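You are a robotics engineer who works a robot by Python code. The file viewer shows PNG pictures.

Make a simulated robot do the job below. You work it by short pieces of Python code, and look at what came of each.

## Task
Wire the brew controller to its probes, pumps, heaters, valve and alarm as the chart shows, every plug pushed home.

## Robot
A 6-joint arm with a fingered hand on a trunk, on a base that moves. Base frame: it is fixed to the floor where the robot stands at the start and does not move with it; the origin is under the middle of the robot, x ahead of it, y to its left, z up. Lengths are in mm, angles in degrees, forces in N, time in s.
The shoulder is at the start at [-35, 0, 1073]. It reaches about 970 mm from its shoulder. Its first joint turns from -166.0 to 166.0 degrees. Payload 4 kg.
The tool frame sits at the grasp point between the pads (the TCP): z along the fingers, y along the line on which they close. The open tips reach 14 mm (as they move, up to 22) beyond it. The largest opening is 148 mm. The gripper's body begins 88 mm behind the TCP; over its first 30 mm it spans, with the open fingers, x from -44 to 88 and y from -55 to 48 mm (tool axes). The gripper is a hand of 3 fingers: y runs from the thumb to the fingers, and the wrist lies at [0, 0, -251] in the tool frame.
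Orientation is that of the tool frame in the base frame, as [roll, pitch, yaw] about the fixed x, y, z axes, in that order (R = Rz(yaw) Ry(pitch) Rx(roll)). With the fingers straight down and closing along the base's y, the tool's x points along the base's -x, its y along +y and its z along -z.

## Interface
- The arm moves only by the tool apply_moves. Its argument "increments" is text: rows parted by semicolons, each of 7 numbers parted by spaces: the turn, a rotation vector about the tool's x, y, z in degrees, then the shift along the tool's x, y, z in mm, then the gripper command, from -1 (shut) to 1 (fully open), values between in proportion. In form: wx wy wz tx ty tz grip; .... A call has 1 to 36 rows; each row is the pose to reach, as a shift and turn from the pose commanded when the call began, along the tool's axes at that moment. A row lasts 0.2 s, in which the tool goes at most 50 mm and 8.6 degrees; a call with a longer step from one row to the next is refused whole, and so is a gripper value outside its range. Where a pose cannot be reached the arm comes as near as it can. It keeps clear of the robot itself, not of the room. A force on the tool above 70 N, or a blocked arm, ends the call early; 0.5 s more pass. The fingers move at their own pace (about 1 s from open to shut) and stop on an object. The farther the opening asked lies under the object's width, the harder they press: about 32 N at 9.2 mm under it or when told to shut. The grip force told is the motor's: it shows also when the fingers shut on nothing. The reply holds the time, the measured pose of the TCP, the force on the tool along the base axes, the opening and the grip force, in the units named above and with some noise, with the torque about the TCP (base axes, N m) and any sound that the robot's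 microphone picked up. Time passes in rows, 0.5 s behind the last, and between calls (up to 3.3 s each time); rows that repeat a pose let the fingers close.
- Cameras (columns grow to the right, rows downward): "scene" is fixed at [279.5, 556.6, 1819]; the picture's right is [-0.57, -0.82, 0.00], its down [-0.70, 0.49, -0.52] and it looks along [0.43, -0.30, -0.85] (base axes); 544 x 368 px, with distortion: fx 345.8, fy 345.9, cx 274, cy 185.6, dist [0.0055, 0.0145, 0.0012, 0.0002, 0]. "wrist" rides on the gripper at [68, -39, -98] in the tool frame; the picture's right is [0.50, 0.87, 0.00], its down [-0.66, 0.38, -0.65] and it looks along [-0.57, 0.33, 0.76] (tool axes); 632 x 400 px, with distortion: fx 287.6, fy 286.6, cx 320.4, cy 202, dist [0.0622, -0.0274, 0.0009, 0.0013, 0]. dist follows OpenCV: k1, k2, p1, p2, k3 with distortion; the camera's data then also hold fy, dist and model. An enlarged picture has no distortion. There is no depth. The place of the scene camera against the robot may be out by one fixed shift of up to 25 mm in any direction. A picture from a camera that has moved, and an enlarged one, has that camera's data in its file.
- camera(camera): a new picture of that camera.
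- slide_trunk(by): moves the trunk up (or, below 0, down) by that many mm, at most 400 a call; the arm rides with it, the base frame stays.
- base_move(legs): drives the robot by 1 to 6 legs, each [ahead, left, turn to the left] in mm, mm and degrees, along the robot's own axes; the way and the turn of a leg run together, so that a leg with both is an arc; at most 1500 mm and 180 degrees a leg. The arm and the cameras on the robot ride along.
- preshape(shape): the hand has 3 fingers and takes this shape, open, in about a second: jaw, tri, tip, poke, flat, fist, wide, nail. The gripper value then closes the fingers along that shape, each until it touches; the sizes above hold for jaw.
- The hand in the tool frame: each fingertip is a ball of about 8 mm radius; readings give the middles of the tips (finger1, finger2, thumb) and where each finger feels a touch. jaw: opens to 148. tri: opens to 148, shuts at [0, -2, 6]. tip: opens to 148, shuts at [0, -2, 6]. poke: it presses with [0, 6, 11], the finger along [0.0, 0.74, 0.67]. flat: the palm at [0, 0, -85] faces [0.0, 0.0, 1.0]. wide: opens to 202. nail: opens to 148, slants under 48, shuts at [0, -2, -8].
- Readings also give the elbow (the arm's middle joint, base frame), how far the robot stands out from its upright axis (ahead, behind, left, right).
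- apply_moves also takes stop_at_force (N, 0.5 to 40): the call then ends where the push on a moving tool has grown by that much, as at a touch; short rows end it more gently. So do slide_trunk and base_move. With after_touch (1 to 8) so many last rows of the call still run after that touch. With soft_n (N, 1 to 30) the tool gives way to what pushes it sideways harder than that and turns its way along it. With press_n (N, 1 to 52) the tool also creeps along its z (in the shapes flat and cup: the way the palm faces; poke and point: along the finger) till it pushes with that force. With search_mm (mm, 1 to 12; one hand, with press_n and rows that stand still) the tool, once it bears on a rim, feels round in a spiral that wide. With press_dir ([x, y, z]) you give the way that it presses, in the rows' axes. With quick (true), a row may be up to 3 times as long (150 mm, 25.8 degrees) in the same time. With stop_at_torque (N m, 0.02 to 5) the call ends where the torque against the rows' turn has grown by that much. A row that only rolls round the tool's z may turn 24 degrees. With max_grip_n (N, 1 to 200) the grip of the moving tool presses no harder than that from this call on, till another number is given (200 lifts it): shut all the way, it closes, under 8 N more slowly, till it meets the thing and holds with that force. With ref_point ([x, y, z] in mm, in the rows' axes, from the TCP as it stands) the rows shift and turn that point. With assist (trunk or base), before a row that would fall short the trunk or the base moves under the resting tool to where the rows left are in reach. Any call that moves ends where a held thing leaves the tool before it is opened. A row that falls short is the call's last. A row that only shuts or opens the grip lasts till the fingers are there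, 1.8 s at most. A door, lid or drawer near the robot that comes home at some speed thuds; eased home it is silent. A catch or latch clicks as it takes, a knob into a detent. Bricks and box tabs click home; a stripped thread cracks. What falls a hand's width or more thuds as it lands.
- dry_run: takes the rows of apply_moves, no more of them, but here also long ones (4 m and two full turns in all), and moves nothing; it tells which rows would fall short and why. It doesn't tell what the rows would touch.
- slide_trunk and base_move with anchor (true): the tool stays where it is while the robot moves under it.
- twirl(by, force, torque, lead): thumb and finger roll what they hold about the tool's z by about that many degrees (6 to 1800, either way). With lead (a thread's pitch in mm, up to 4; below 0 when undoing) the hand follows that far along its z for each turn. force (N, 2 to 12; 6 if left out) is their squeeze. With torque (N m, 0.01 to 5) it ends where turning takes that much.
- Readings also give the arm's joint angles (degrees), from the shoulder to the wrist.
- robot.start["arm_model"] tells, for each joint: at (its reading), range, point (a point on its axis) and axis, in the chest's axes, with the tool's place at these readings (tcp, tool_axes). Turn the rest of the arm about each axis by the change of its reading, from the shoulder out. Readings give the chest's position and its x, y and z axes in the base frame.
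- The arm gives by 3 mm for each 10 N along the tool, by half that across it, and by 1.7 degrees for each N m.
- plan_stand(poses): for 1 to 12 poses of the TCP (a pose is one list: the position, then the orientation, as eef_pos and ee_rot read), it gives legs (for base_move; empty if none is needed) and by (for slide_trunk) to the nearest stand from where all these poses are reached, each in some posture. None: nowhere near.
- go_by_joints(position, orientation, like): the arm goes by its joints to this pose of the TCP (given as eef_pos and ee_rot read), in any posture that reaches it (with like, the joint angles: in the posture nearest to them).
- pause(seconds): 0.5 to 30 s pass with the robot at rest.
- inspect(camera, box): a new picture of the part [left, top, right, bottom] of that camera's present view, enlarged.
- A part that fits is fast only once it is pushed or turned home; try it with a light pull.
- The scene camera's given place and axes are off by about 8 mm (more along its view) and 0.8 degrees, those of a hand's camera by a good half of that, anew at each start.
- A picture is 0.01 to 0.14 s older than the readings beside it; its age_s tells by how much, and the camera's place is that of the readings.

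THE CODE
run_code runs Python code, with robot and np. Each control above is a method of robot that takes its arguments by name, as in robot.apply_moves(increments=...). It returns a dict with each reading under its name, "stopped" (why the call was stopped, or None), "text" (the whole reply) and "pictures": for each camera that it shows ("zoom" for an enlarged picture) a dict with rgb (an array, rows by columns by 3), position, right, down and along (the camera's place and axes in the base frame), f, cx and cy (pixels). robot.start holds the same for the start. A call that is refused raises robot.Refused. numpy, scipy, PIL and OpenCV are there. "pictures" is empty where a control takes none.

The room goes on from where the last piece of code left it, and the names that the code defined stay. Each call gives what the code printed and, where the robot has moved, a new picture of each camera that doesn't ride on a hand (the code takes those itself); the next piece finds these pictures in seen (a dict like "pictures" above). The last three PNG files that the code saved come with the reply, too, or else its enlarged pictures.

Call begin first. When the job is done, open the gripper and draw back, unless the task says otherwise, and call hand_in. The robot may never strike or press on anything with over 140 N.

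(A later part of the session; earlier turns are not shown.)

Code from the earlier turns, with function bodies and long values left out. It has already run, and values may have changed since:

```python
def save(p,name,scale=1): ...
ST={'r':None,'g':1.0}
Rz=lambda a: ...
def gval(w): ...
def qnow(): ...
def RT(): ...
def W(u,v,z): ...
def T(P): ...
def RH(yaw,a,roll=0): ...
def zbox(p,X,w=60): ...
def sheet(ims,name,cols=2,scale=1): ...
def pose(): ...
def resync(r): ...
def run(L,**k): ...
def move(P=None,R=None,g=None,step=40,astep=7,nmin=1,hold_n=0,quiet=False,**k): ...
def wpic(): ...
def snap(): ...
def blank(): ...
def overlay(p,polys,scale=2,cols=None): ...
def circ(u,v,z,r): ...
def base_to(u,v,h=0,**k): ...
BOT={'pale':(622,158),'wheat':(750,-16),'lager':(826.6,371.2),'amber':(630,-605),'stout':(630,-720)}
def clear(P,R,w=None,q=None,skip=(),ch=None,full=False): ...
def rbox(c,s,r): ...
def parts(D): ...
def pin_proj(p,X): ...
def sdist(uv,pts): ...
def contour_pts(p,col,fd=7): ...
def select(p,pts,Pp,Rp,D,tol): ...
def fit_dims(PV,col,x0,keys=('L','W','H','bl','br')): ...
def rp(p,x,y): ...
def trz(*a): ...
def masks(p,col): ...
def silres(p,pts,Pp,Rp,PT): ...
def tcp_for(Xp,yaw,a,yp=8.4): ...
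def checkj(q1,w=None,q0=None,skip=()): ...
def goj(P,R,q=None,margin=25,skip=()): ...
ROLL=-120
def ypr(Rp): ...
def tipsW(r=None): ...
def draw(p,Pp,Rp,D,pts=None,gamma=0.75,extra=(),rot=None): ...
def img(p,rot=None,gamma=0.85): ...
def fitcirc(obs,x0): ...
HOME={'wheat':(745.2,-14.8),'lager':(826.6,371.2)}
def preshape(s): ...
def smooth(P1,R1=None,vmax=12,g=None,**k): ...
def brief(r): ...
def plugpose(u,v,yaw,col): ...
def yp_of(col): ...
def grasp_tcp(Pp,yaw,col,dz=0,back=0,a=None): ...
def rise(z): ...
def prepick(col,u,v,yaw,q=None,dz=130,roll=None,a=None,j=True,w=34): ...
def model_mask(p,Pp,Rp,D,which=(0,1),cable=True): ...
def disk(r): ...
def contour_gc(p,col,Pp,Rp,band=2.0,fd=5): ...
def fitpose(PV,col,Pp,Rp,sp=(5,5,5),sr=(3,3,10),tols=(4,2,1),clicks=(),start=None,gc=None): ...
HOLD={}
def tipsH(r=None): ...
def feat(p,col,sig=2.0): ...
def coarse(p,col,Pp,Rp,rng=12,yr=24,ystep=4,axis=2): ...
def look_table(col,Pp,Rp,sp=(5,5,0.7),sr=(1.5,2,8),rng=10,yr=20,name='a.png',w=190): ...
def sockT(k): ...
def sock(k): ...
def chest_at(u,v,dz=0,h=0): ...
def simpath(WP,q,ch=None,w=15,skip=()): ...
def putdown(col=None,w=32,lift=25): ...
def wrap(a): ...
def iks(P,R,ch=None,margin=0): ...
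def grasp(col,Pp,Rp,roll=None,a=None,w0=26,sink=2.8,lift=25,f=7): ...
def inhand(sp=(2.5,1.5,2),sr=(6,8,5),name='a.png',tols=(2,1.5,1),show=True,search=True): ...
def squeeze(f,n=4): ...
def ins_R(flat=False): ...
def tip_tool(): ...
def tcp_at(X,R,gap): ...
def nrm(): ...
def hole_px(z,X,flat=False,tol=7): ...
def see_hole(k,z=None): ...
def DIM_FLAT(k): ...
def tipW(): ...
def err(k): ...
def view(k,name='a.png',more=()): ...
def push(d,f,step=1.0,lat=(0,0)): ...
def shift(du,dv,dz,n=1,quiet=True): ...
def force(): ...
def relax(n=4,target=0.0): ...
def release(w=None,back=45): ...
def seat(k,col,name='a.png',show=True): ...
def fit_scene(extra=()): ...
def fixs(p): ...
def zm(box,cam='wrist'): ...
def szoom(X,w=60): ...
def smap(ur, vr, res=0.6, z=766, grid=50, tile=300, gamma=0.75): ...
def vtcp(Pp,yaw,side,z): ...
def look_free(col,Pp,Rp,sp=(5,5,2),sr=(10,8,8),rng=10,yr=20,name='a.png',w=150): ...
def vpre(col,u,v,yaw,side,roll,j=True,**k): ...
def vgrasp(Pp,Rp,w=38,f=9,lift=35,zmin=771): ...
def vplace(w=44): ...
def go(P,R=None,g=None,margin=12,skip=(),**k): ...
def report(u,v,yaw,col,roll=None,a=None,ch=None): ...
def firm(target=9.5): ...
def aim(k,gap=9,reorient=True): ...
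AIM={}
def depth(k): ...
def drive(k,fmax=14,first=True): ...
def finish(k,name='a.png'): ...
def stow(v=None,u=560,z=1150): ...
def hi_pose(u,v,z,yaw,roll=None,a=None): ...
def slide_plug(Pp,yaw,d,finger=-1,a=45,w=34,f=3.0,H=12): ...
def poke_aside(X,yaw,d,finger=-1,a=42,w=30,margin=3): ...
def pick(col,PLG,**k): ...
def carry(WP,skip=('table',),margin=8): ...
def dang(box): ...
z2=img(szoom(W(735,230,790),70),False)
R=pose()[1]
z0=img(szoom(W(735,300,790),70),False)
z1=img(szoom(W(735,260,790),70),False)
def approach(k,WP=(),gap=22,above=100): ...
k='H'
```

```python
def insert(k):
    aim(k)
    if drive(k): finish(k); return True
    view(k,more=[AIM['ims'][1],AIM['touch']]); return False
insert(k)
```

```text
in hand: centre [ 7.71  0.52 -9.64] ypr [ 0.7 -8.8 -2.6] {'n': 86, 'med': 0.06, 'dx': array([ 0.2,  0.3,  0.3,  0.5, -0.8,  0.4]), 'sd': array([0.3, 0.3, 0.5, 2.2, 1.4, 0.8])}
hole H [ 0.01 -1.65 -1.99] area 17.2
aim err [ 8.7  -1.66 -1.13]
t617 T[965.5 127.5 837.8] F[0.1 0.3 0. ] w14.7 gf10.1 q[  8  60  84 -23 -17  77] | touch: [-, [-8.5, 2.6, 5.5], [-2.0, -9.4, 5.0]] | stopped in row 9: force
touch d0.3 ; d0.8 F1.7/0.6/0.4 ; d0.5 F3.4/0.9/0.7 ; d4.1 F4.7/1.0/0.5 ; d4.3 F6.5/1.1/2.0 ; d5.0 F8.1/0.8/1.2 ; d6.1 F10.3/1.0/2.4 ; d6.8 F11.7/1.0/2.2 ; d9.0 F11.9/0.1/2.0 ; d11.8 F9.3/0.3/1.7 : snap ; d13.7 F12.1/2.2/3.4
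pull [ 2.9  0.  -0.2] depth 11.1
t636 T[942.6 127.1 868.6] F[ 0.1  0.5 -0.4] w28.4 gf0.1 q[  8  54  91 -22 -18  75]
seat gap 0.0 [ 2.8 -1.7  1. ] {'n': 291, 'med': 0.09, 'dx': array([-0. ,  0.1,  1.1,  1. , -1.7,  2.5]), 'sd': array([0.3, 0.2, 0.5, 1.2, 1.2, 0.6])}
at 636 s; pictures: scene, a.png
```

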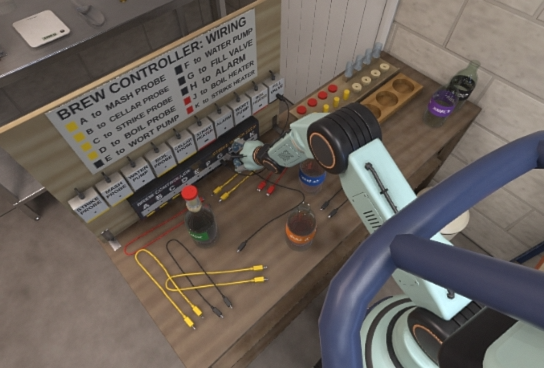

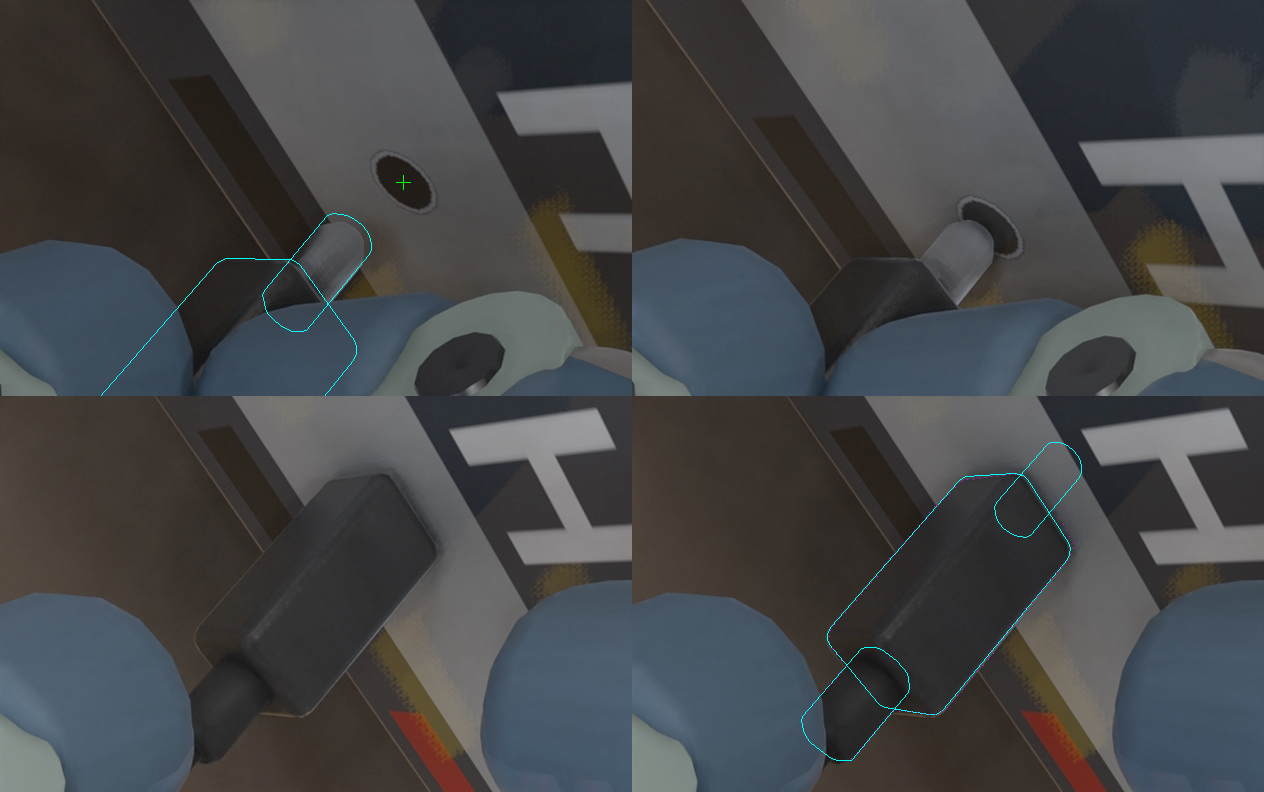

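```python
def retreat(z=1080):
    P,R=pose(); t=T(P); go(P+W(-30,0,90),R,margin=5,quiet=True)
    if pose()[0][2]<z-20: move(W(t[0]-70,t[1],z),R,quiet=True)
retreat(); stow(); base_to(230,0)
smap((520,1020),(-350,450),0.75).save('a.png')
```

```text
goj [50. 19. 90.  4. 68.  9.] (109.8, 'panel') t641 T[ 559.7 -170.6 1150.4] F[ 0.7  0.5 -0.5] w27.8 gf0.1 q[50 19 90  4 68  9]
base [224.2  -3.8   0. ] None t644 T[ 556.  -383.8 1150.2] F[ 0.6 -0.8 -0.5] w27.8 gf0.1 q[50 19 90  4 68  9]
at 644 s; pictures: scene, a.png
```

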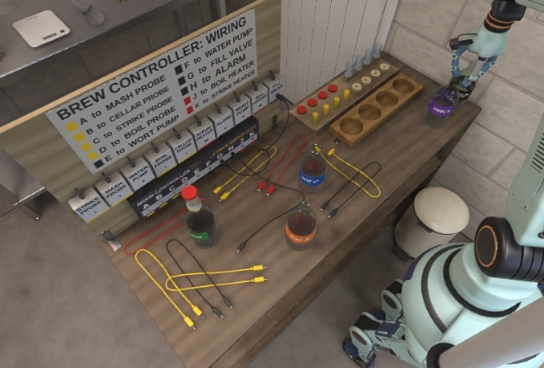

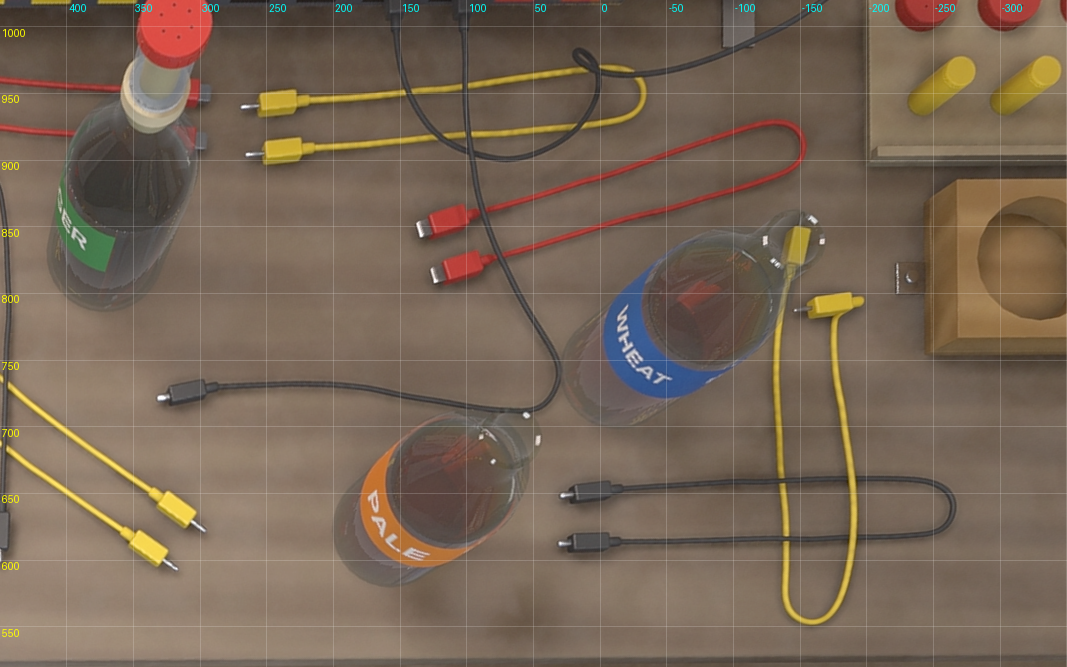

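```python
RB=RH(0,0,-120)
def neck_pick(name,u,v,R=None,lift=45,zg=956):
    R=RB if R is None else R
    go(W(u,v,1060),R,g=gval(70),skip=(name,),quiet=True); move(W(u,v,985),R,step=20,quiet=True)
    r=move(W(u,v,zg),R,step=6,stop_at_force=4)
    if r['stopped']: raise Exception('touched on the way down')
    P,R=pose(); r=run([(P,R,gval(w)) for w in (60,52,46,42,38,34,30,24,15,0,0,0)],max_grip_n=200); print(brief(r))
    tt=np.array(r['touch'],float); A_=np.c_[2*tt[:,:2],np.ones(3)]; c=np.linalg.solve(A_,(tt[:,:2]**2).sum(1))[:2]; HOLD['c']=np.r_[c,0]
    ctr=T(P+R@HOLD['c']); print('neck at',ctr[:2]); HOLD['zg']=P[2]
    r=move(P+[0,0,8],R,step=2,hold_n=2)
    if T(r['mean force'])[2]>-4: raise Exception('no weight')
    smooth(P+[0,0,lift],R,vmax=8); return ctr[:2]
def neck_place(name,u,v,R=None,vmax=19,via=()):
    R=pose()[1] if R is None else R; z=pose()[0][2]; c=R@HOLD['c']
    for x in via: smooth(W(x[0],x[1],z),R,vmax=vmax)
    smooth(W(u,v,z)-c,R,vmax=vmax); smooth(W(u,v,HOLD['zg']+12)-c,R,vmax=8)
    r=move(W(u,v,HOLD['zg']-6)-c,R,step=2,stop_at_force=4)
    for i in range(6):
        f=T(ST['r'].get('mean force',ST['r']['ft_force']))
        if f[2]>-2.5: break
        P,R=pose(); move(P+W(0.3*f[0],0.3*f[1],max(-1.5,0.25*f[2])),R,hold_n=2,quiet=True)
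    print(brief(ST['r'])); P,R=pose()
    run([(P,R,gval(w)) for w in (30,34,38,42,46,52,60,70,70)]); move(P+[0,0,100],R,step=15,quiet=True); BOT[name]=(u,v)
go(W(600,-200,1150),RB); base_to(230,-125); preshape('tri'); move(g=gval(70),hold_n=2,quiet=True)
HOME['wheat_now']=neck_pick('wheat',743,-14.5)
neck_place('wheat',700,-503,via=[(690,-250)])
save(szoom(W(680,-480,850),120),'a.png',1.3)
```

```text
t646 T[ 599.8 -198.9 1149.9] F[ 0.2 -0.6  0.4] w27.8 gf0.2 q[ 28   6 107   2  63  31]
base [ 233.6 -120.7    0.1] None t648 T[ 605.8 -319.7 1148.9] F[-0.4 -0.6 -0.3] w27.8 gf0.1 q[ 28   6 107   2  63  31]
t657 T[744.2 -14.2 956.3] F[-0.2 -0.2 -0.2] w70.0 gf0.0 q[-12  34  97  -1  44  72]
t660 T[744.1 -15.3 955.8] F[-0.5 -0.9  0.1] w41.2 gf31.6 q[-12  34  97  -1  44  72] | touch: [[13.9, 8.5, 3.2], [-17.3, 9.8, 3.9], [0.5, -19.5, 3.2]]
neck at [741.12 -14.56]
t662 T[743.6 -13.8 963.7] F[ -0.    0.2 -10.2] w41.0 gf31.7 q[-12  33  97  -1  45  72] | touch: [[13.8, 8.2, 3.7], [-16.2, 9.7, 4.1], [0.3, -19.7, 4.5]]
t664 T[ 741.7  -16.  1001.2] F[ 0.3  0.2 -8.9] w41.0 gf32.4 q[-12  30  96  -1  49  72] | touch: [[13.5, 7.9, 3.2], [-16.0, 10.1, 4.4], [0.5, -20.3, 4.1]]
t668 T[ 690.6 -249.4 1001.9] F[  0.1  -0.  -10.2] w41.0 gf31.9 q[ 16  24 106   2  45  43] | touch: [[13.9, 8.2, 2.6], [-16.4, 9.2, 3.9], [-0.5, -19.5, 3.7]]
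t673 T[ 701.4 -501.8 1003. ] F[ 0.2  0.4 -9.8] w40.9 gf32.1 q[39 41 76  4 59 19] | touch: [[14.7, 7.9, 3.0], [-16.3, 10.2, 4.4], [-0.4, -19.3, 3.9]]
t675 T[ 701.7 -501.6  968.6] F[  0.5  -0.1 -10.1] w40.9 gf32.0 q[39 44 77  4 55 19] | touch: [[14.1, 7.2, 3.1], [-16.0, 10.1, 3.8], [0.2, -19.7, 4.6]]
t677 T[ 701.6 -501.7  957.4] F[ 0.8 -0.1 -7.8] w40.9 gf32.2 q[39 45 77  4 54 19] | touch: [[14.4, 7.7, 2.3], [-15.2, 9.1, 4.2], [-0.4, -20.1, 3.1]] | stopped in row 9: force
t679 T[ 700.6 -502.2  957.2] F[ 1.2 -1.7 -0.9] w41.0 gf32.2 q[39 45 77  4 54 19] | touch: [[14.1, 7.4, 3.1], [-16.5, 9.3, 4.1], [0.0, -20.3, 4.2]]
at 685 s; pictures: scene, a.png
```

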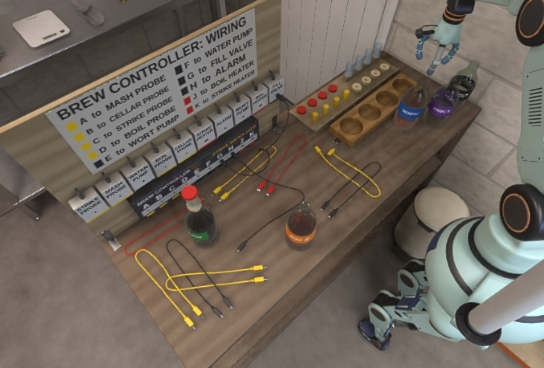

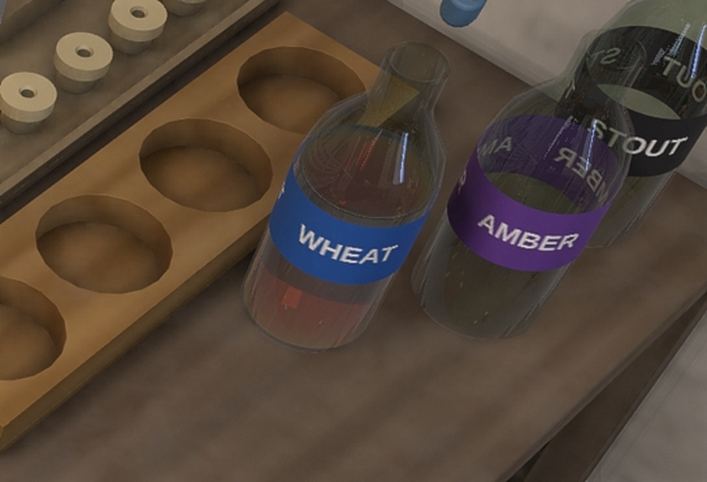

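```python
go(W(690,-400,1080),RB,quiet=True); go(W(623,156,1070),RB,quiet=True)
p=snap(); z=zm(zbox(p,W(623,156,950),220)); overlay(dict(z,rgb=255*(z['rgb']/255.)**0.7),[circ(623,156,967,18.7)],1).save('b.png')
HOME['pale']=neck_pick('pale',623,156)
neck_place('pale',700,-398,via=[(660,-150)])
save(szoom(W(680,-450,850),120),'a.png',1.3); print(HOME)
```

```text
t694 T[624.2 157.8 955. ] F[0.4 0.3 0.1] w69.5 gf0.1 q[-35  30 107  -4  39  98]
t697 T[623.6 156.8 955.1] F[-0.5  0.1  0.1] w38.3 gf31.7 q[-35  30 107  -4  39  98] | touch: [[14.1, 8.7, 3.8], [-15.9, 10.8, 4.3], [0.9, -19.3, 4.3]]
neck at [621.55 156.73]
t699 T[624.2 156.6 960.9] F[  0.1  -0.1 -10.3] w38.1 gf32.4 q[-35  30 107  -4  40  98] | touch: [[13.3, 8.9, 3.4], [-17.4, 9.4, 3.5], [-0.7, -19.1, 5.0]]
t700 T[ 625.1  157.4 1000.4] F[ -1.3   0.3 -10.5] w38.1 gf32.1 q[-36  26 105  -4  45  98] | touch: [[13.9, 8.9, 3.7], [-17.2, 8.8, 3.5], [0.2, -18.2, 4.3]]
t706 T[ 660.9 -150.3  999.7] F[ -0.7   0.5 -10.8] w38.1 gf32.0 q[  4  19 116   1  41  56] | touch: [[13.8, 8.9, 4.3], [-16.8, 9.8, 4.6], [-0.7, -19.5, 4.1]]
t710 T[ 702.  -398.6  998.3] F[-0.7 -0.1 -9.9] w38.1 gf32.3 q[30 34 91  3 52 28] | touch: [[15.3, 8.9, 3.1], [-16.2, 8.6, 4.0], [0.4, -19.3, 4.2]]
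t712 T[ 702.5 -398.6  965.9] F[-0.  -0.2 -8.9] w38.1 gf32.6 q[30 36 92  3 48 28] | touch: [[13.9, 8.9, 5.1], [-16.4, 8.4, 3.9], [0.4, -18.9, 4.1]]
t714 T[ 702.6 -397.7  955.8] F[-0.8  0.4 -7.9] w38.1 gf32.1 q[30 37 92  4 47 28] | touch: [[14.0, 9.2, 3.7], [-16.7, 9.2, 3.4], [-0.1, -19.0, 4.0]] | stopped in row 7: force
t717 T[ 702.3 -399.2  955.6] F[ 0.6 -1.3 -0.2] w38.5 gf31.8 q[30 37 92  4 47 28] | touch: [[14.7, 9.3, 4.2], [-17.0, 9.2, 3.1], [-0.1, -18.6, 3.9]]
{'wheat': (745.2, -14.8), 'lager': (826.6, 371.2), 'wheat_now': array([741.12, -14.56]), 'pale': array([621.55, 156.73])}
at 722 s; pictures: scene, b.png, a.png
```

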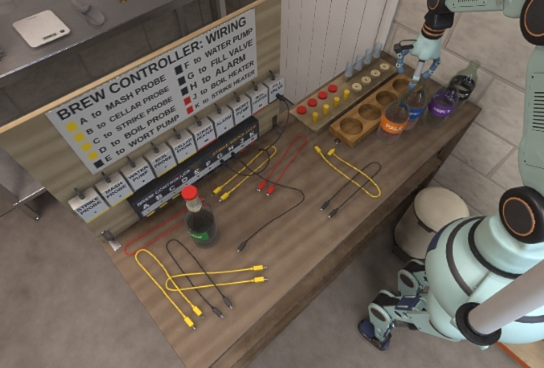

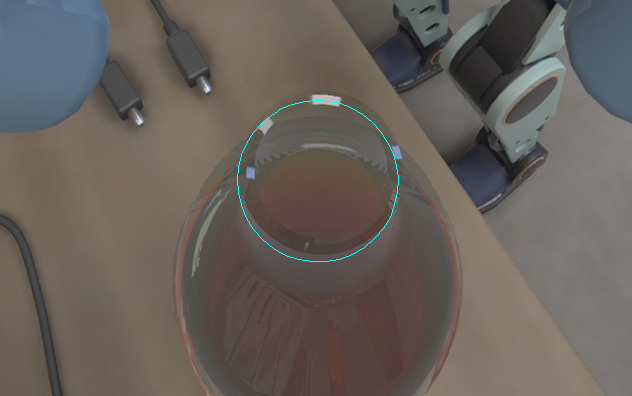

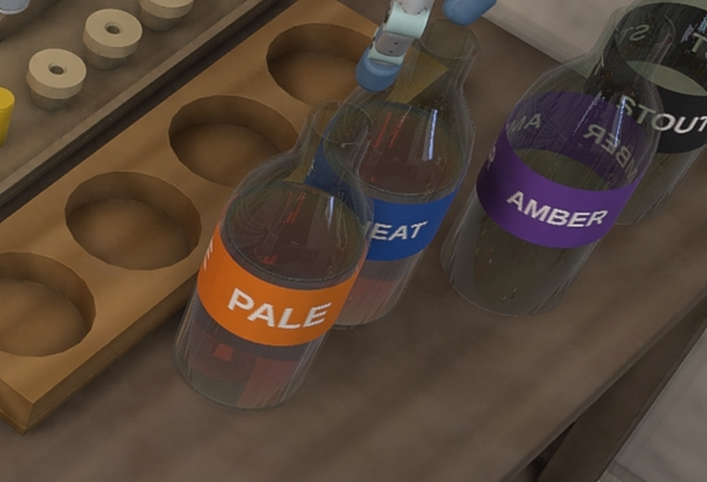

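```python
def side_pose(u,v,yaw,z=841,back=0,a=86):
    R=RH(yaw,a,-90); return W(u,v,z)+RT()@Rz(yaw)@np.array([2-back,-19,0]),R
for (bu,bv,dz) in [(130,300,-150),(100,330,-200),(160,330,-100)]:
    ch=chest_at(bu,bv,dz); print('base',bu,bv,dz)
    for u,v,z,bk in [(828,371,870,130),(828,371,841,0),(660,330,875,0)]:
        P,R=side_pose(u,v,0,z,bk); print('  ',[(q.round().tolist(),clear(P,R,140,q,ch=ch,full=True,skip=('lager',))) for q in iks(P,R,ch) if q[4]<0])
for (bu,bv,dz,yaw) in [(100,-50,-150,-15),(100,-50,-150,0),(130,-80,-150,-15)]:
    ch=chest_at(bu,bv,dz); print('base',bu,bv,dz,yaw)
    for u,v,z,bk in [(660,-50,875,0),(595,-300,875,0),(596,-450,841,0),(596,-450,870,110)]:
        P,R=side_pose(u,v,yaw,z,bk); print('  ',[(q.round().tolist(),clear(P,R,148,q,ch=ch,full=True,skip=('lager',))) for q in iks(P,R,ch) if q[4]<0])
print(ST['r']['trunk travel left (down, up)']); blank()
```

```text
base 130 300 -150
   [([-9.0, 43.0, 133.0, 9.0, -87.0, 89.0], {'table': 34})]
   [([-7.0, 53.0, 107.0, 7.0, -71.0, 88.0], {'table': 5})]
   [([-3.0, 42.0, 140.0, 2.0, -93.0, 90.0], {'table': 39})]
base 100 330 -200
   [([-4.0, 35.0, 131.0, 4.0, -77.0, 89.0], {'table': 34})]
   [([-3.0, 47.0, 104.0, 3.0, -63.0, 89.0], {'table': 5})]
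   [([3.0, 33.0, 138.0, -3.0, -82.0, 90.0], {'table': 39})]
base 160 330 -100
   [([-5.0, 52.0, 135.0, 4.0, -98.0, 91.0], {'table': 34})]
   [([-3.0, 58.0, 110.0, 3.0, -79.0, 89.0], {'table': 5})]
   [([3.0, 52.0, 141.0, -4.0, -104.0, 89.0], {'table': 39})]
base 100 -50 -150 -15
   [([-8.0, 42.0, 134.0, 23.0, -88.0, 90.0], {'table': 35})]
   [([37.0, 43.0, 134.0, -22.0, -88.0, 92.0], {'table': 35})]
   [([52.0, 53.0, 112.0, -38.0, -79.0, 100.0], {'table': 1, 'pale': 28, 'wheat': 55, 'amber': 49})]
   [([63.0, 46.0, 129.0, -48.0, -87.0, 95.0], {'table': 55})]
base 100 -50 -150 0
   [([3.0, 42.0, 135.0, -3.0, -88.0, 90.0], {'table': 35})]
   [([45.0, 45.0, 127.0, -45.0, -85.0, 96.0], {'table': 35, 'pale': 56})]
   [([57.0, 56.0, 102.0, -59.0, -79.0, 109.0], {'table': 1, 'pale': 44, 'wheat': 39, 'amber': 45})]
   [([69.0, 50.0, 113.0, -70.0, -85.0, 105.0], {'table': 46})]
base 130 -80 -150 -15
   [([-14.0, 42.0, 138.0, 29.0, -91.0, 91.0], {'table': 35})]
   [([35.0, 43.0, 141.0, -21.0, -95.0, 90.0], {'table': 35})]
   [([53.0, 52.0, 120.0, -38.0, -84.0, 96.0], {'table': 1, 'pale': 28, 'wheat': 55, 'amber': 49})]
   [([65.0, 46.0, 136.0, -50.0, -92.0, 90.0], {'table': 55})]
[-308.0, 9.0]
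at 722 s; pictures: none, as the robot has not moved
```

```python
go(W(600,-250,1120),RB,quiet=True); preshape('jaw')
base_to(230,100); base_to(105,330)
P,R=side_pose(828,371,0,1010,130); P=W(640,352,1060); S=[q for q in iks(P,R) if q[4]<0]; print(S,checkj(S[0]))
r=resync(robot.slide_trunk(by=-170,anchor=True)); print(brief(r),r['stands out'],r['chest position'])
S=[q for q in iks(P,R) if q[4]<0]; print(S); goj(P,R,S[0])
go(*side_pose(828,371,0,872,130),skip=('lager',))
p=snap(); polys=[circ(828,371,zz,44) for zz in(761,830,890)]+[circ(828,371,1040,21),circ(828,371,968,19)]
overlay(dict(p,rgb=255*(p['rgb']/255.)**0.7),polys,2).save('a.png')
```

```text
base [233.1 102.6  -0.7] None t728 T[ 597.4  -27.5 1116.9] F[-0.1  0.8  0. ] w147.7 gf0.1 q[ 19   3 115   2  57  40]
base [ 94.6 319.8   0.5] None t731 T[ 464.3  201.4 1117.2] F[ 0.3  0.6 -0.6] w147.7 gf0.1 q[ 19   3 115   2  57  40]
[array([ -4.72,  35.3 , 140.24,   5.  , -86.39,  89.63])] (131.2, 'lager')
t735 T[ 464.9  201.8 1118.3] F[-0.4 -0.2  0.3] w147.7 gf0.0 q[22 -5 88  4 86 39] [459.0, 317.0, 346.0, 260.0] [-9.5, 325.6, 993.9]
[array([ -4.84,   0.05, 135.53,   6.32, -53.35,  85.59])]
goj [ -5.   0. 136.   6. -53.  86.] (130.2, 'lager') t738 T[ 639.2  353.2 1060.5] F[-0.1 -0.4 -0.4] w147.7 gf0.1 q[ -5   0 136   6 -54  85]
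t740 T[700.4 350.1 871.6] F[ 0.   0.4 -0.4] w147.7 gf0.0 q[ -4  34 124   4 -76  88]
at 740 s; pictures: scene, a.png
```

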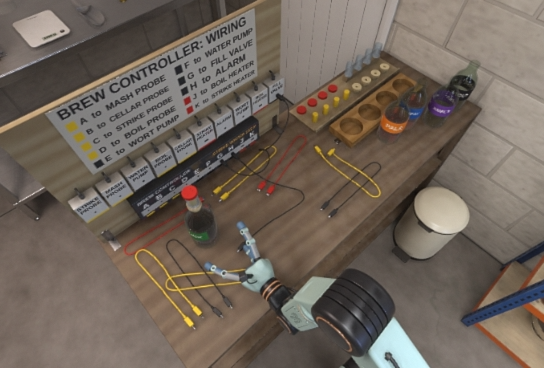

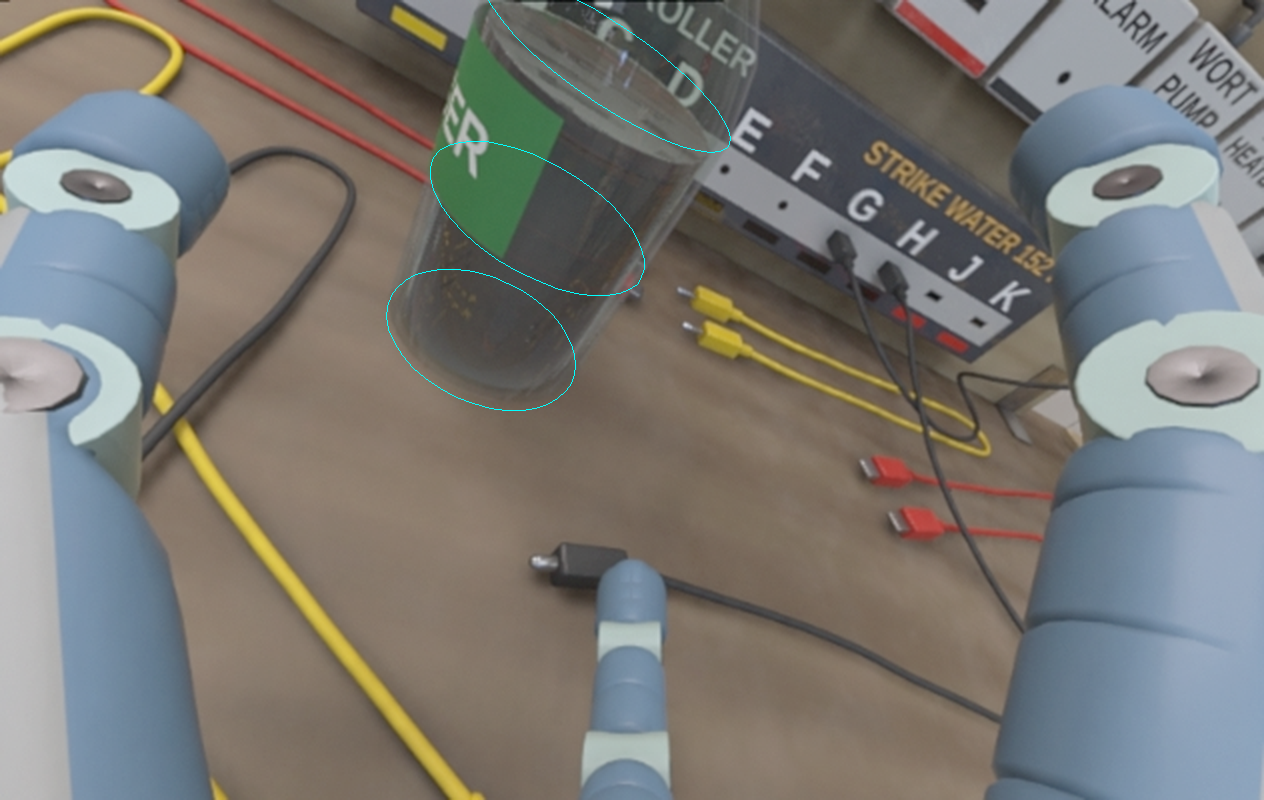

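```python
HOME['lager']=(830,369.5)
P,R=side_pose(830,370.3,0,868,60); move(P,R,step=15)
P,R=side_pose(830,370.3,0,862,0); r=move(P,R,step=4,stop_at_force=2)
if not r['stopped']:
    P,R=side_pose(830,370.8,0,843,0); r=move(P,R,step=3,stop_at_force=2)
print(tipsW()); sheet([img(wpic(),False),img(szoom(W(820,370,850),110),False)],'a.png')
```

```text
t741 T[771.  351.3 868.9] F[ 0.4  0.2 -0.6] w147.7 gf0.1 q[ -3  39 110   4 -67  88]
t745 T[831.5 350.5 861.2] F[ 0.6 -0.4 -0.5] w147.7 gf0.0 q[ -3  44  97   3 -59  88]
t747 T[830.3 353.7 842.4] F[-0.1  0.   1. ] w147.7 gf0.0 q[ -3  46  96   4 -60  88]
[[842.74 311.42 913.13]
 [832.54 310.74 771.9 ]
 [838.43 434.48 842.68]]
at 747 s; pictures: scene, a.png
```

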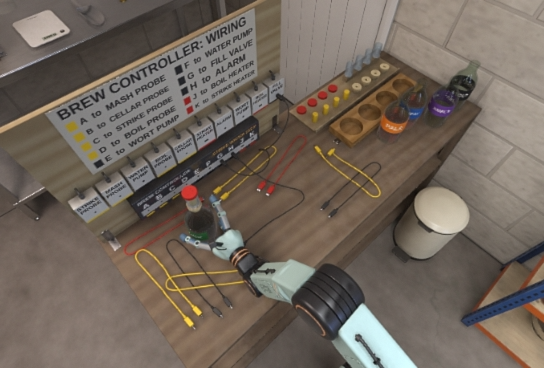

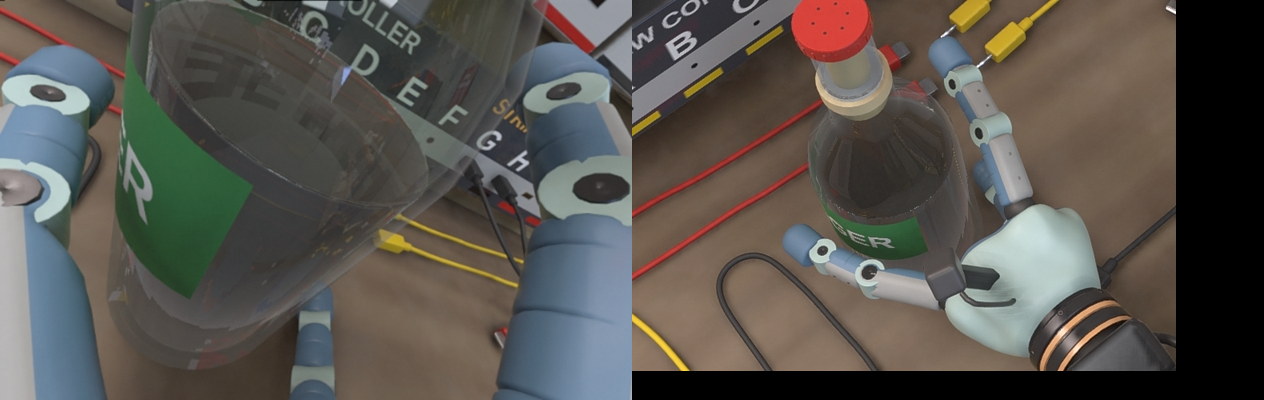

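```python
P,R=pose(); P=P+W(-3,0,-1); move(P,R,quiet=True)
r=run([(P,R,gval(w)) for w in (143,138,133,129,125,121,117,112,105,95,80,80,80)],max_grip_n=200); print(brief(r)); print(tipsW())
r=run([(P,R,-1)]*3); print(brief(r))
r=move(P+[0,0,8],R,step=2,hold_n=3); print(r['torque'],tipsW())
sheet([img(wpic(),False),img(szoom(W(820,370,850),110),False)],'a.png')
```

```text
t752 T[830.5 352.2 842.2] F[1.4 1.3 0.1] w81.6 gf4.5 q[ -3  46  96   4 -60  88] | touch: [[29.6, 25.7, 1.7], [-27.0, 26.7, 2.9], [0.2, -62.1, -6.6]]
[[836.23 321.73 869.15]
 [831.38 320.85 814.76]
 [832.97 418.69 841.86]]
t753 T[832.4 352.1 841.8] F[ 3.8 -0.   0.4] w78.5 gf32.1 q[ -3  46  96   4 -60  88] | touch: [[24.4, 25.7, 3.5], [-25.4, 25.9, 2.2], [0.4, -60.9, -6.1]]
t754 T[830.1 352.3 847.5] F[  0.3  -0.2 -10.4] w76.2 gf31.9 q[ -3  46  97   4 -60  88] | touch: [[20.0, 27.4, -0.6], [-21.9, 24.6, 1.7], [0.1, -60.8, -6.1]]
[-0.15, -0.1, 0.01] [[832.04 321.2  868.44]
 [830.62 323.17 826.13]
 [832.33 416.88 850.01]]
at 754 s; pictures: scene, a.png
```

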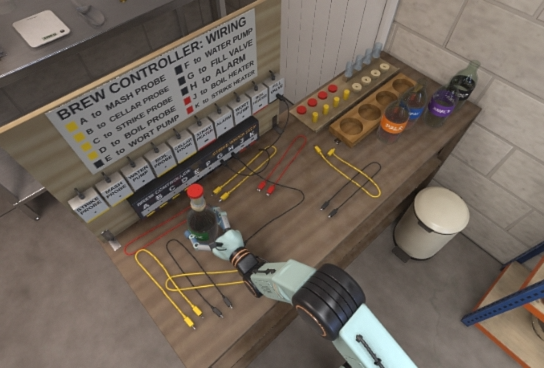

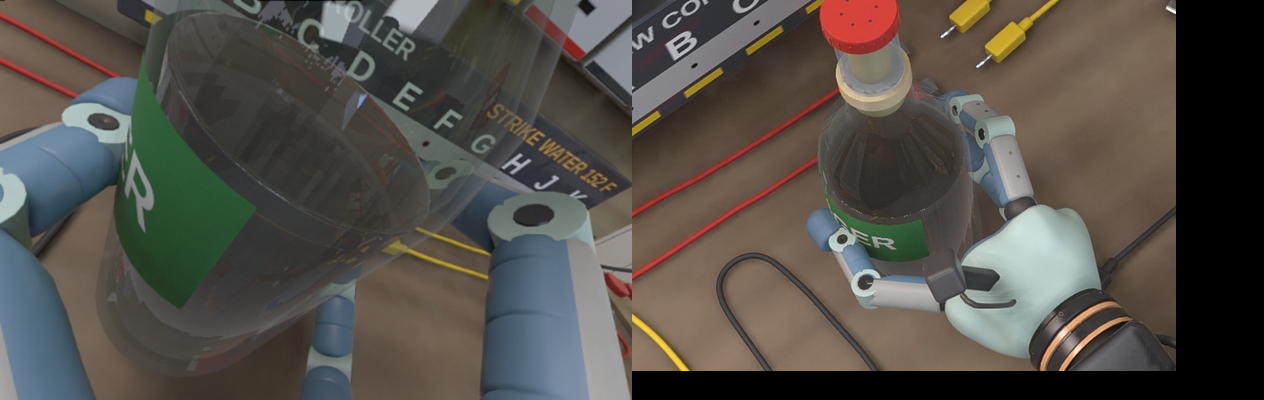

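```python
for i in range(3):
    r=robot.pause(seconds=2); ST['r']=r; print(brief(r),r['fingertips'])
sheet([img(wpic(),False),img(szoom(W(820,370,850),110),False)],'a.png')
```

```text
t756 T[830.2 352.3 847.6] F[ -0.2  -0.2 -10.7] w76.2 gf31.6 q[ -3  46  97   4 -60  88] | touch: [[19.2, 27.1, 0.5], [-21.3, 23.7, 2.0], [-0.6, -61.0, -6.8]] [[18.7, 30.9, 2.0], [-23.6, 28.9, 3.6], [0.4, -64.8, 3.5]]
t758 T[830.2 352.3 847.6] F[  0.1  -0.2 -10.9] w76.1 gf32.2 q[ -3  46  97   4 -60  88] | touch: [[19.8, 26.0, 0.1], [-21.9, 23.9, 2.0], [-0.3, -61.5, -7.0]] [[18.6, 30.2, 2.0], [-22.2, 28.6, 3.1], [0.4, -64.8, 3.5]]
t760 T[830.2 352.3 847.6] F[ -0.2   0.1 -10.7] w76.2 gf32.6 q[ -3  46  97   4 -60  88] | touch: [[19.9, 25.8, 0.2], [-22.5, 23.9, 1.5], [-0.6, -61.0, -6.9]] [[18.6, 30.2, 2.0], [-22.2, 28.6, 3.1], [0.4, -64.8, 3.5]]
at 760 s; pictures: scene, a.png
```

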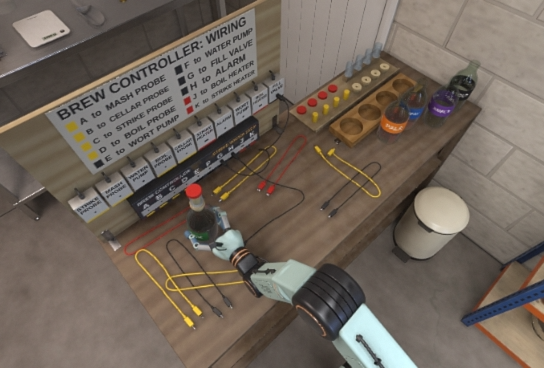

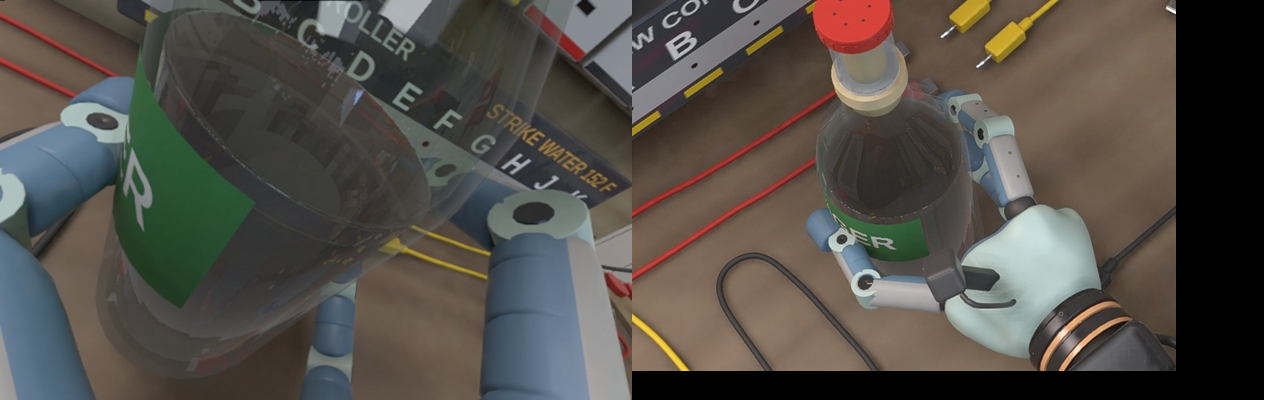

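```python
P,R=pose(); RL=R; smooth(W(830,352,878),R,vmax=6); smooth(W(680,280,878),R,vmax=14); print(ST['r']['fingertips'])
base_to(100,-40); print(ST['r']['fingertips'])
BOT.pop('lager')
P,R=pose(); Pt,Rt=side_pose(596,-450,0,878); Pm=W(590,-280,878)
print(simpath([(Pm,R),(Pt,R),(Pt-[0,0,37],R)],qnow(),w=120))
sheet([img(wpic(),False),img(szoom(pose()[0],130),False)],'a.png')
```

```text
t762 T[832.  353.5 875.8] F[ -0.5   0.5 -10.4] w76.3 gf32.1 q[ -3  42  98   4 -58  88] | touch: [[20.4, 25.8, -0.1], [-21.9, 23.9, 1.9], [0.1, -61.4, -6.7]]
t766 T[681.8 279.8 877. ] F[ -0.7   1.2 -11. ] w76.1 gf32.0 q[  7  33 128  -7 -78  92] | touch: [[19.9, 25.8, -0.4], [-21.6, 24.3, 1.4], [0.3, -61.1, -7.6]]
[[18.6, 30.2, 2.0], [-22.2, 28.6, 3.1], [0.4, -64.8, 3.5]]
base [ 95.2 -37.7  -0.1] None t770 T[683.7 -87.  876.7] F[ -0.1  -0.2 -10.3] w76.2 gf31.8 q[  7  33 128  -7 -78  92] | touch: [[19.7, 25.2, -0.4], [-21.5, 24.0, 2.9], [-0.7, -61.1, -7.5]]
[[18.6, 30.2, 2.0], [-22.2, 28.6, 3.1], [0.4, -64.8, 3.5]]
{'q': [[40, 35, 129, -39, -85, 100], [55, 46, 100, -56, -78, 118], [54, 51, 98, -55, -79, 115]], 'worst': (13.6, 'table'), 'm5': 78, 'dq': 5, 'err': 0.0}
at 770 s; pictures: scene, a.png
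```

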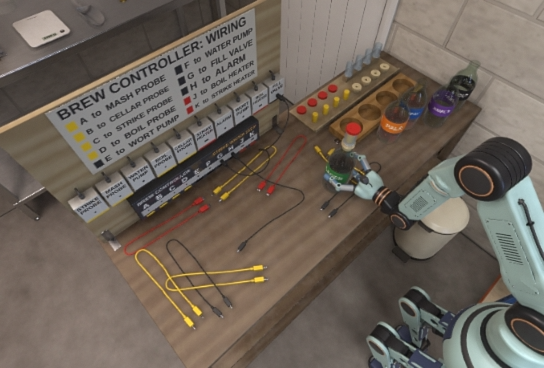

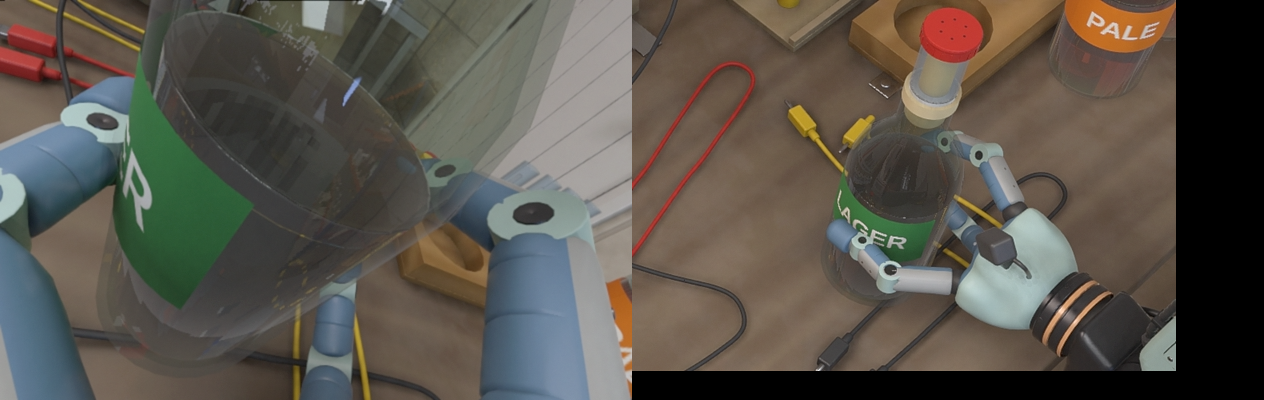

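```python
R=pose()[1]
smooth(W(586,-290,878),R,vmax=14); smooth(W(592,-440,878),R,vmax=12); smooth(W(597,-466,856),R,vmax=6)
r=move(W(597,-466,834),R,step=2,stop_at_force=4)
for i in range(6):
    f=T(ST['r'].get('mean force',ST['r']['ft_force']))
    if f[2]>-2.5: break
    P,R=pose(); r=move(P+W(0.3*f[0],0.3*f[1],max(-1.5,0.25*f[2])),R,hold_n=2); print(r['torque'])
sheet([img(wpic(),False),img(szoom(W(600,-450,870),100),False)],'a.png')
```

```text
t775 T[ 585.8 -291.1  877.7] F[ -0.3   0.  -11.2] w76.1 gf32.6 q[ 41  35 128 -40 -85 100] | touch: [[20.5, 26.3, 0.9], [-21.6, 24.6, 2.8], [0.0, -61.1, -6.5]]
t780 T[ 593.4 -439.5  877.9] F[ -0.5   0.4 -10.4] w76.1 gf32.3 q[ 54  44 105 -54 -79 114] | touch: [[20.0, 26.2, 0.2], [-21.8, 23.9, 2.8], [0.4, -61.4, -7.0]]
t782 T[ 596.  -465.5  856.1] F[ -0.1  -1.  -10.9] w76.0 gf32.0 q[ 55  49  99 -55 -79 116] | touch: [[18.5, 25.8, -0.4], [-21.7, 24.1, 2.3], [0.0, -61.5, -7.2]]
t784 T[ 596.6 -467.   845.9] F[ 0.1  0.6 -8.7] w75.8 gf31.9 q[ 54  50  99 -55 -79 115] | touch: [[19.0, 24.6, 2.1], [-21.3, 23.4, 2.2], [-0.3, -62.2, -8.7]] | stopped in row 7: force
t785 T[ 597.1 -467.   845.7] F[ 0.3  0.9 -6.9] w75.8 gf31.7 q[ 54  50  99 -55 -79 115] | touch: [[19.1, 24.3, 1.5], [-20.7, 24.6, 1.9], [0.3, -60.9, -7.9]]
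[-0.18, -0.04, -0.02]
t786 T[ 595.9 -466.8  845. ] F[ 0.   1.7 -2.8] w75.2 gf31.8 q[ 54  50  99 -55 -79 115] | touch: [[19.7, 24.4, 2.7], [-18.8, 23.7, 1.9], [0.3, -61.8, -8.5]]
[-0.18, -0.05, 0.0]
t786 T[ 595.6 -465.2  845.3] F[ 1.6  0.4 -2. ] w74.9 gf31.7 q[ 54  50  99 -55 -79 115] | touch: [[19.5, 25.2, 1.5], [-19.0, 23.7, 2.1], [-0.3, -62.3, -8.6]]
[-0.32, -0.11, -0.01]
at 786 s; pictures: scene, a.png
```

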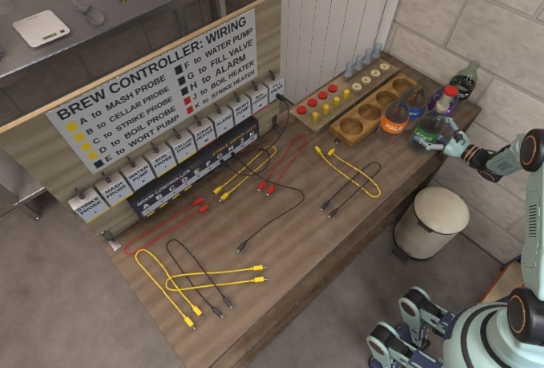

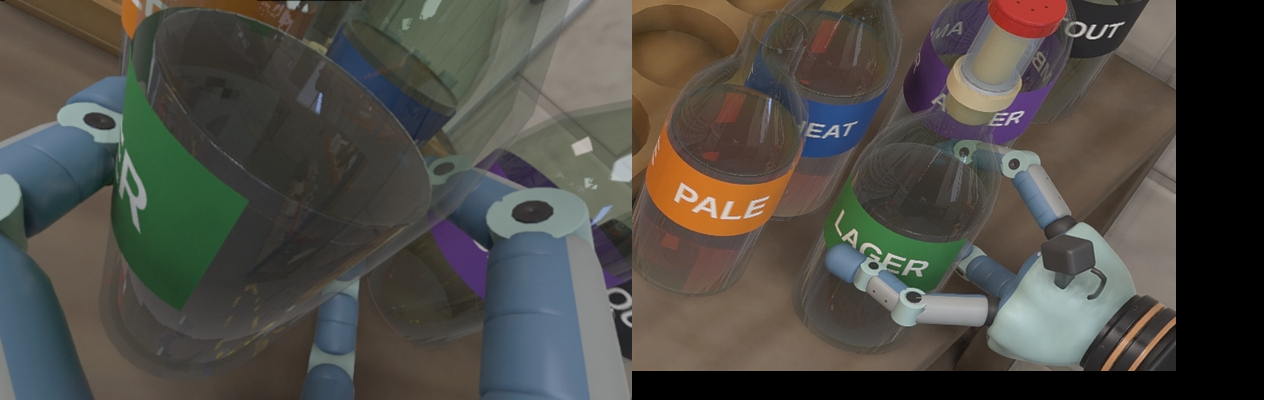

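```python
P,R=pose(); r=run([(P,R,gval(w)) for w in (70,76,82,90,100,110,120,130,140,148,148,148)]); print(brief(r)); print(tipsW())
P,R=pose(); r=move(P+W(0,0,8),R,step=4,stop_at_force=2); P,R=pose(); r=move(P+W(-75,0,10),R,step=5,stop_at_force=2)
BOT['lager']=(595,-448); PARK={'lager_tcp':T(P)-[0,0,8]}
sheet([img(wpic(),False),img(szoom(W(600,-450,870),100),False)],'a.png')
```

```text
t792 T[ 595.6 -465.5  844.8] F[ 0.1 -0.1 -0.9] w147.3 gf0.1 q[ 54  50  99 -55 -79 115]
[[ 606.68 -506.84  913.5 ]
 [ 597.52 -507.58  772.2 ]
 [ 602.86 -383.71  842.65]]
t792 T[ 595.6 -463.7  852.1] F[-0.5  0.4 -0.5] w147.3 gf0.1 q[ 54  49  99 -55 -79 115]
t796 T[ 521.8 -465.8  861.1] F[-0.2  0.1 -0.5] w147.3 gf0.1 q[ 62  47 108 -61 -85 112]
at 796 s; pictures: scene, a.png
```

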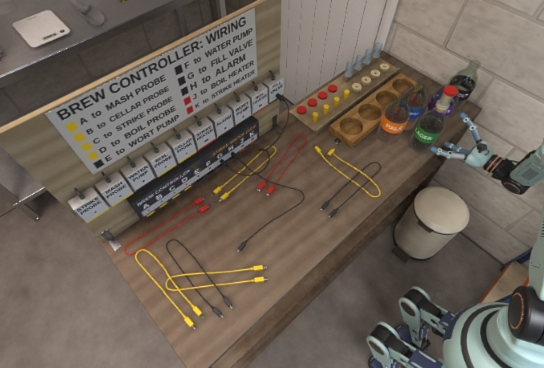

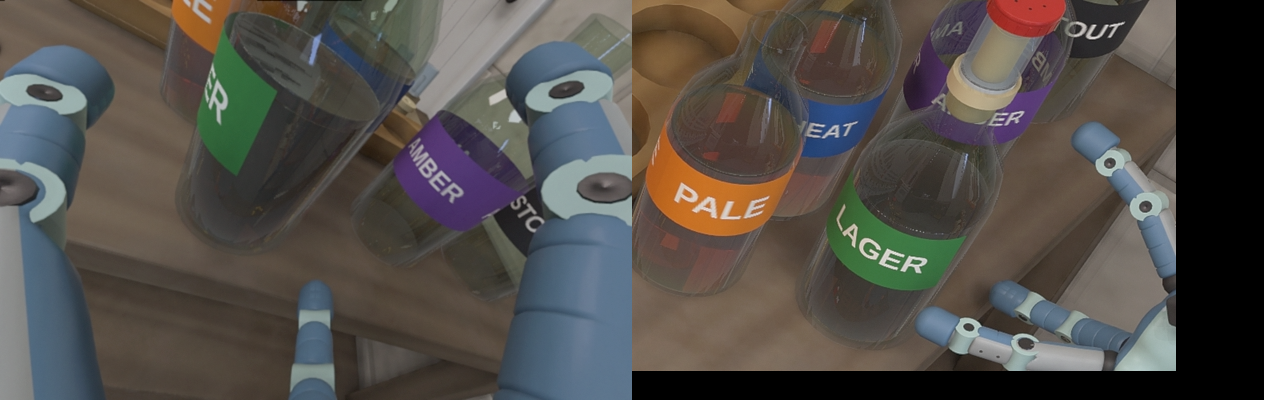

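```python
P,R=pose(); go(W(505,-455,900),R,margin=5); go(W(520,-400,1130),R,margin=5,g=gval(40))
r=resync(robot.slide_trunk(by=170)); print(brief(r),r['trunk travel left (down, up)'])
P=W(520,-380,1200); R=RH(0,0,-120); goj(P,R,[q for q in iks(P,R) if q[4]>0][0])
base_to(228,-20)
smap((520,1020),(60,640),0.5).save('a.png')
smap((520,1020),(-300,200),0.6).save('b.png')
```

```text
t797 T[ 504.9 -456.1  900.3] F[-1.1 -0.5  0. ] w147.3 gf0.0 q[ 64  40 113 -63 -85 114]
t798 T[ 520.5 -402.9 1131.6] F[-0.3 -0.5  0.2] w53.9 gf0.0 q[ 64   9 116 -68 -74 140]
t801 T[ 517.6 -401.  1297.9] F[-0.4  0.2  0.9] w39.2 gf0.0 q[ 65  11 119 -72 -72 137] [-308.0, 9.0]
goj [40. 24. 73.  3. 80. 20.] (141.7, 'lager') t804 T[ 520.4 -379.3 1200.4] F[ 0.9 -0.1  0.3] w39.4 gf0.1 q[40 23 74  3 79 20]
base [231.5 -22.1   0.1] None t806 T[ 651.8 -362.8 1200.6] F[ 0.1 -0.3 -0.5] w39.4 gf0.0 q[40 23 73  3 80 20]
at 807 s; pictures: scene, a.png, b.png
```

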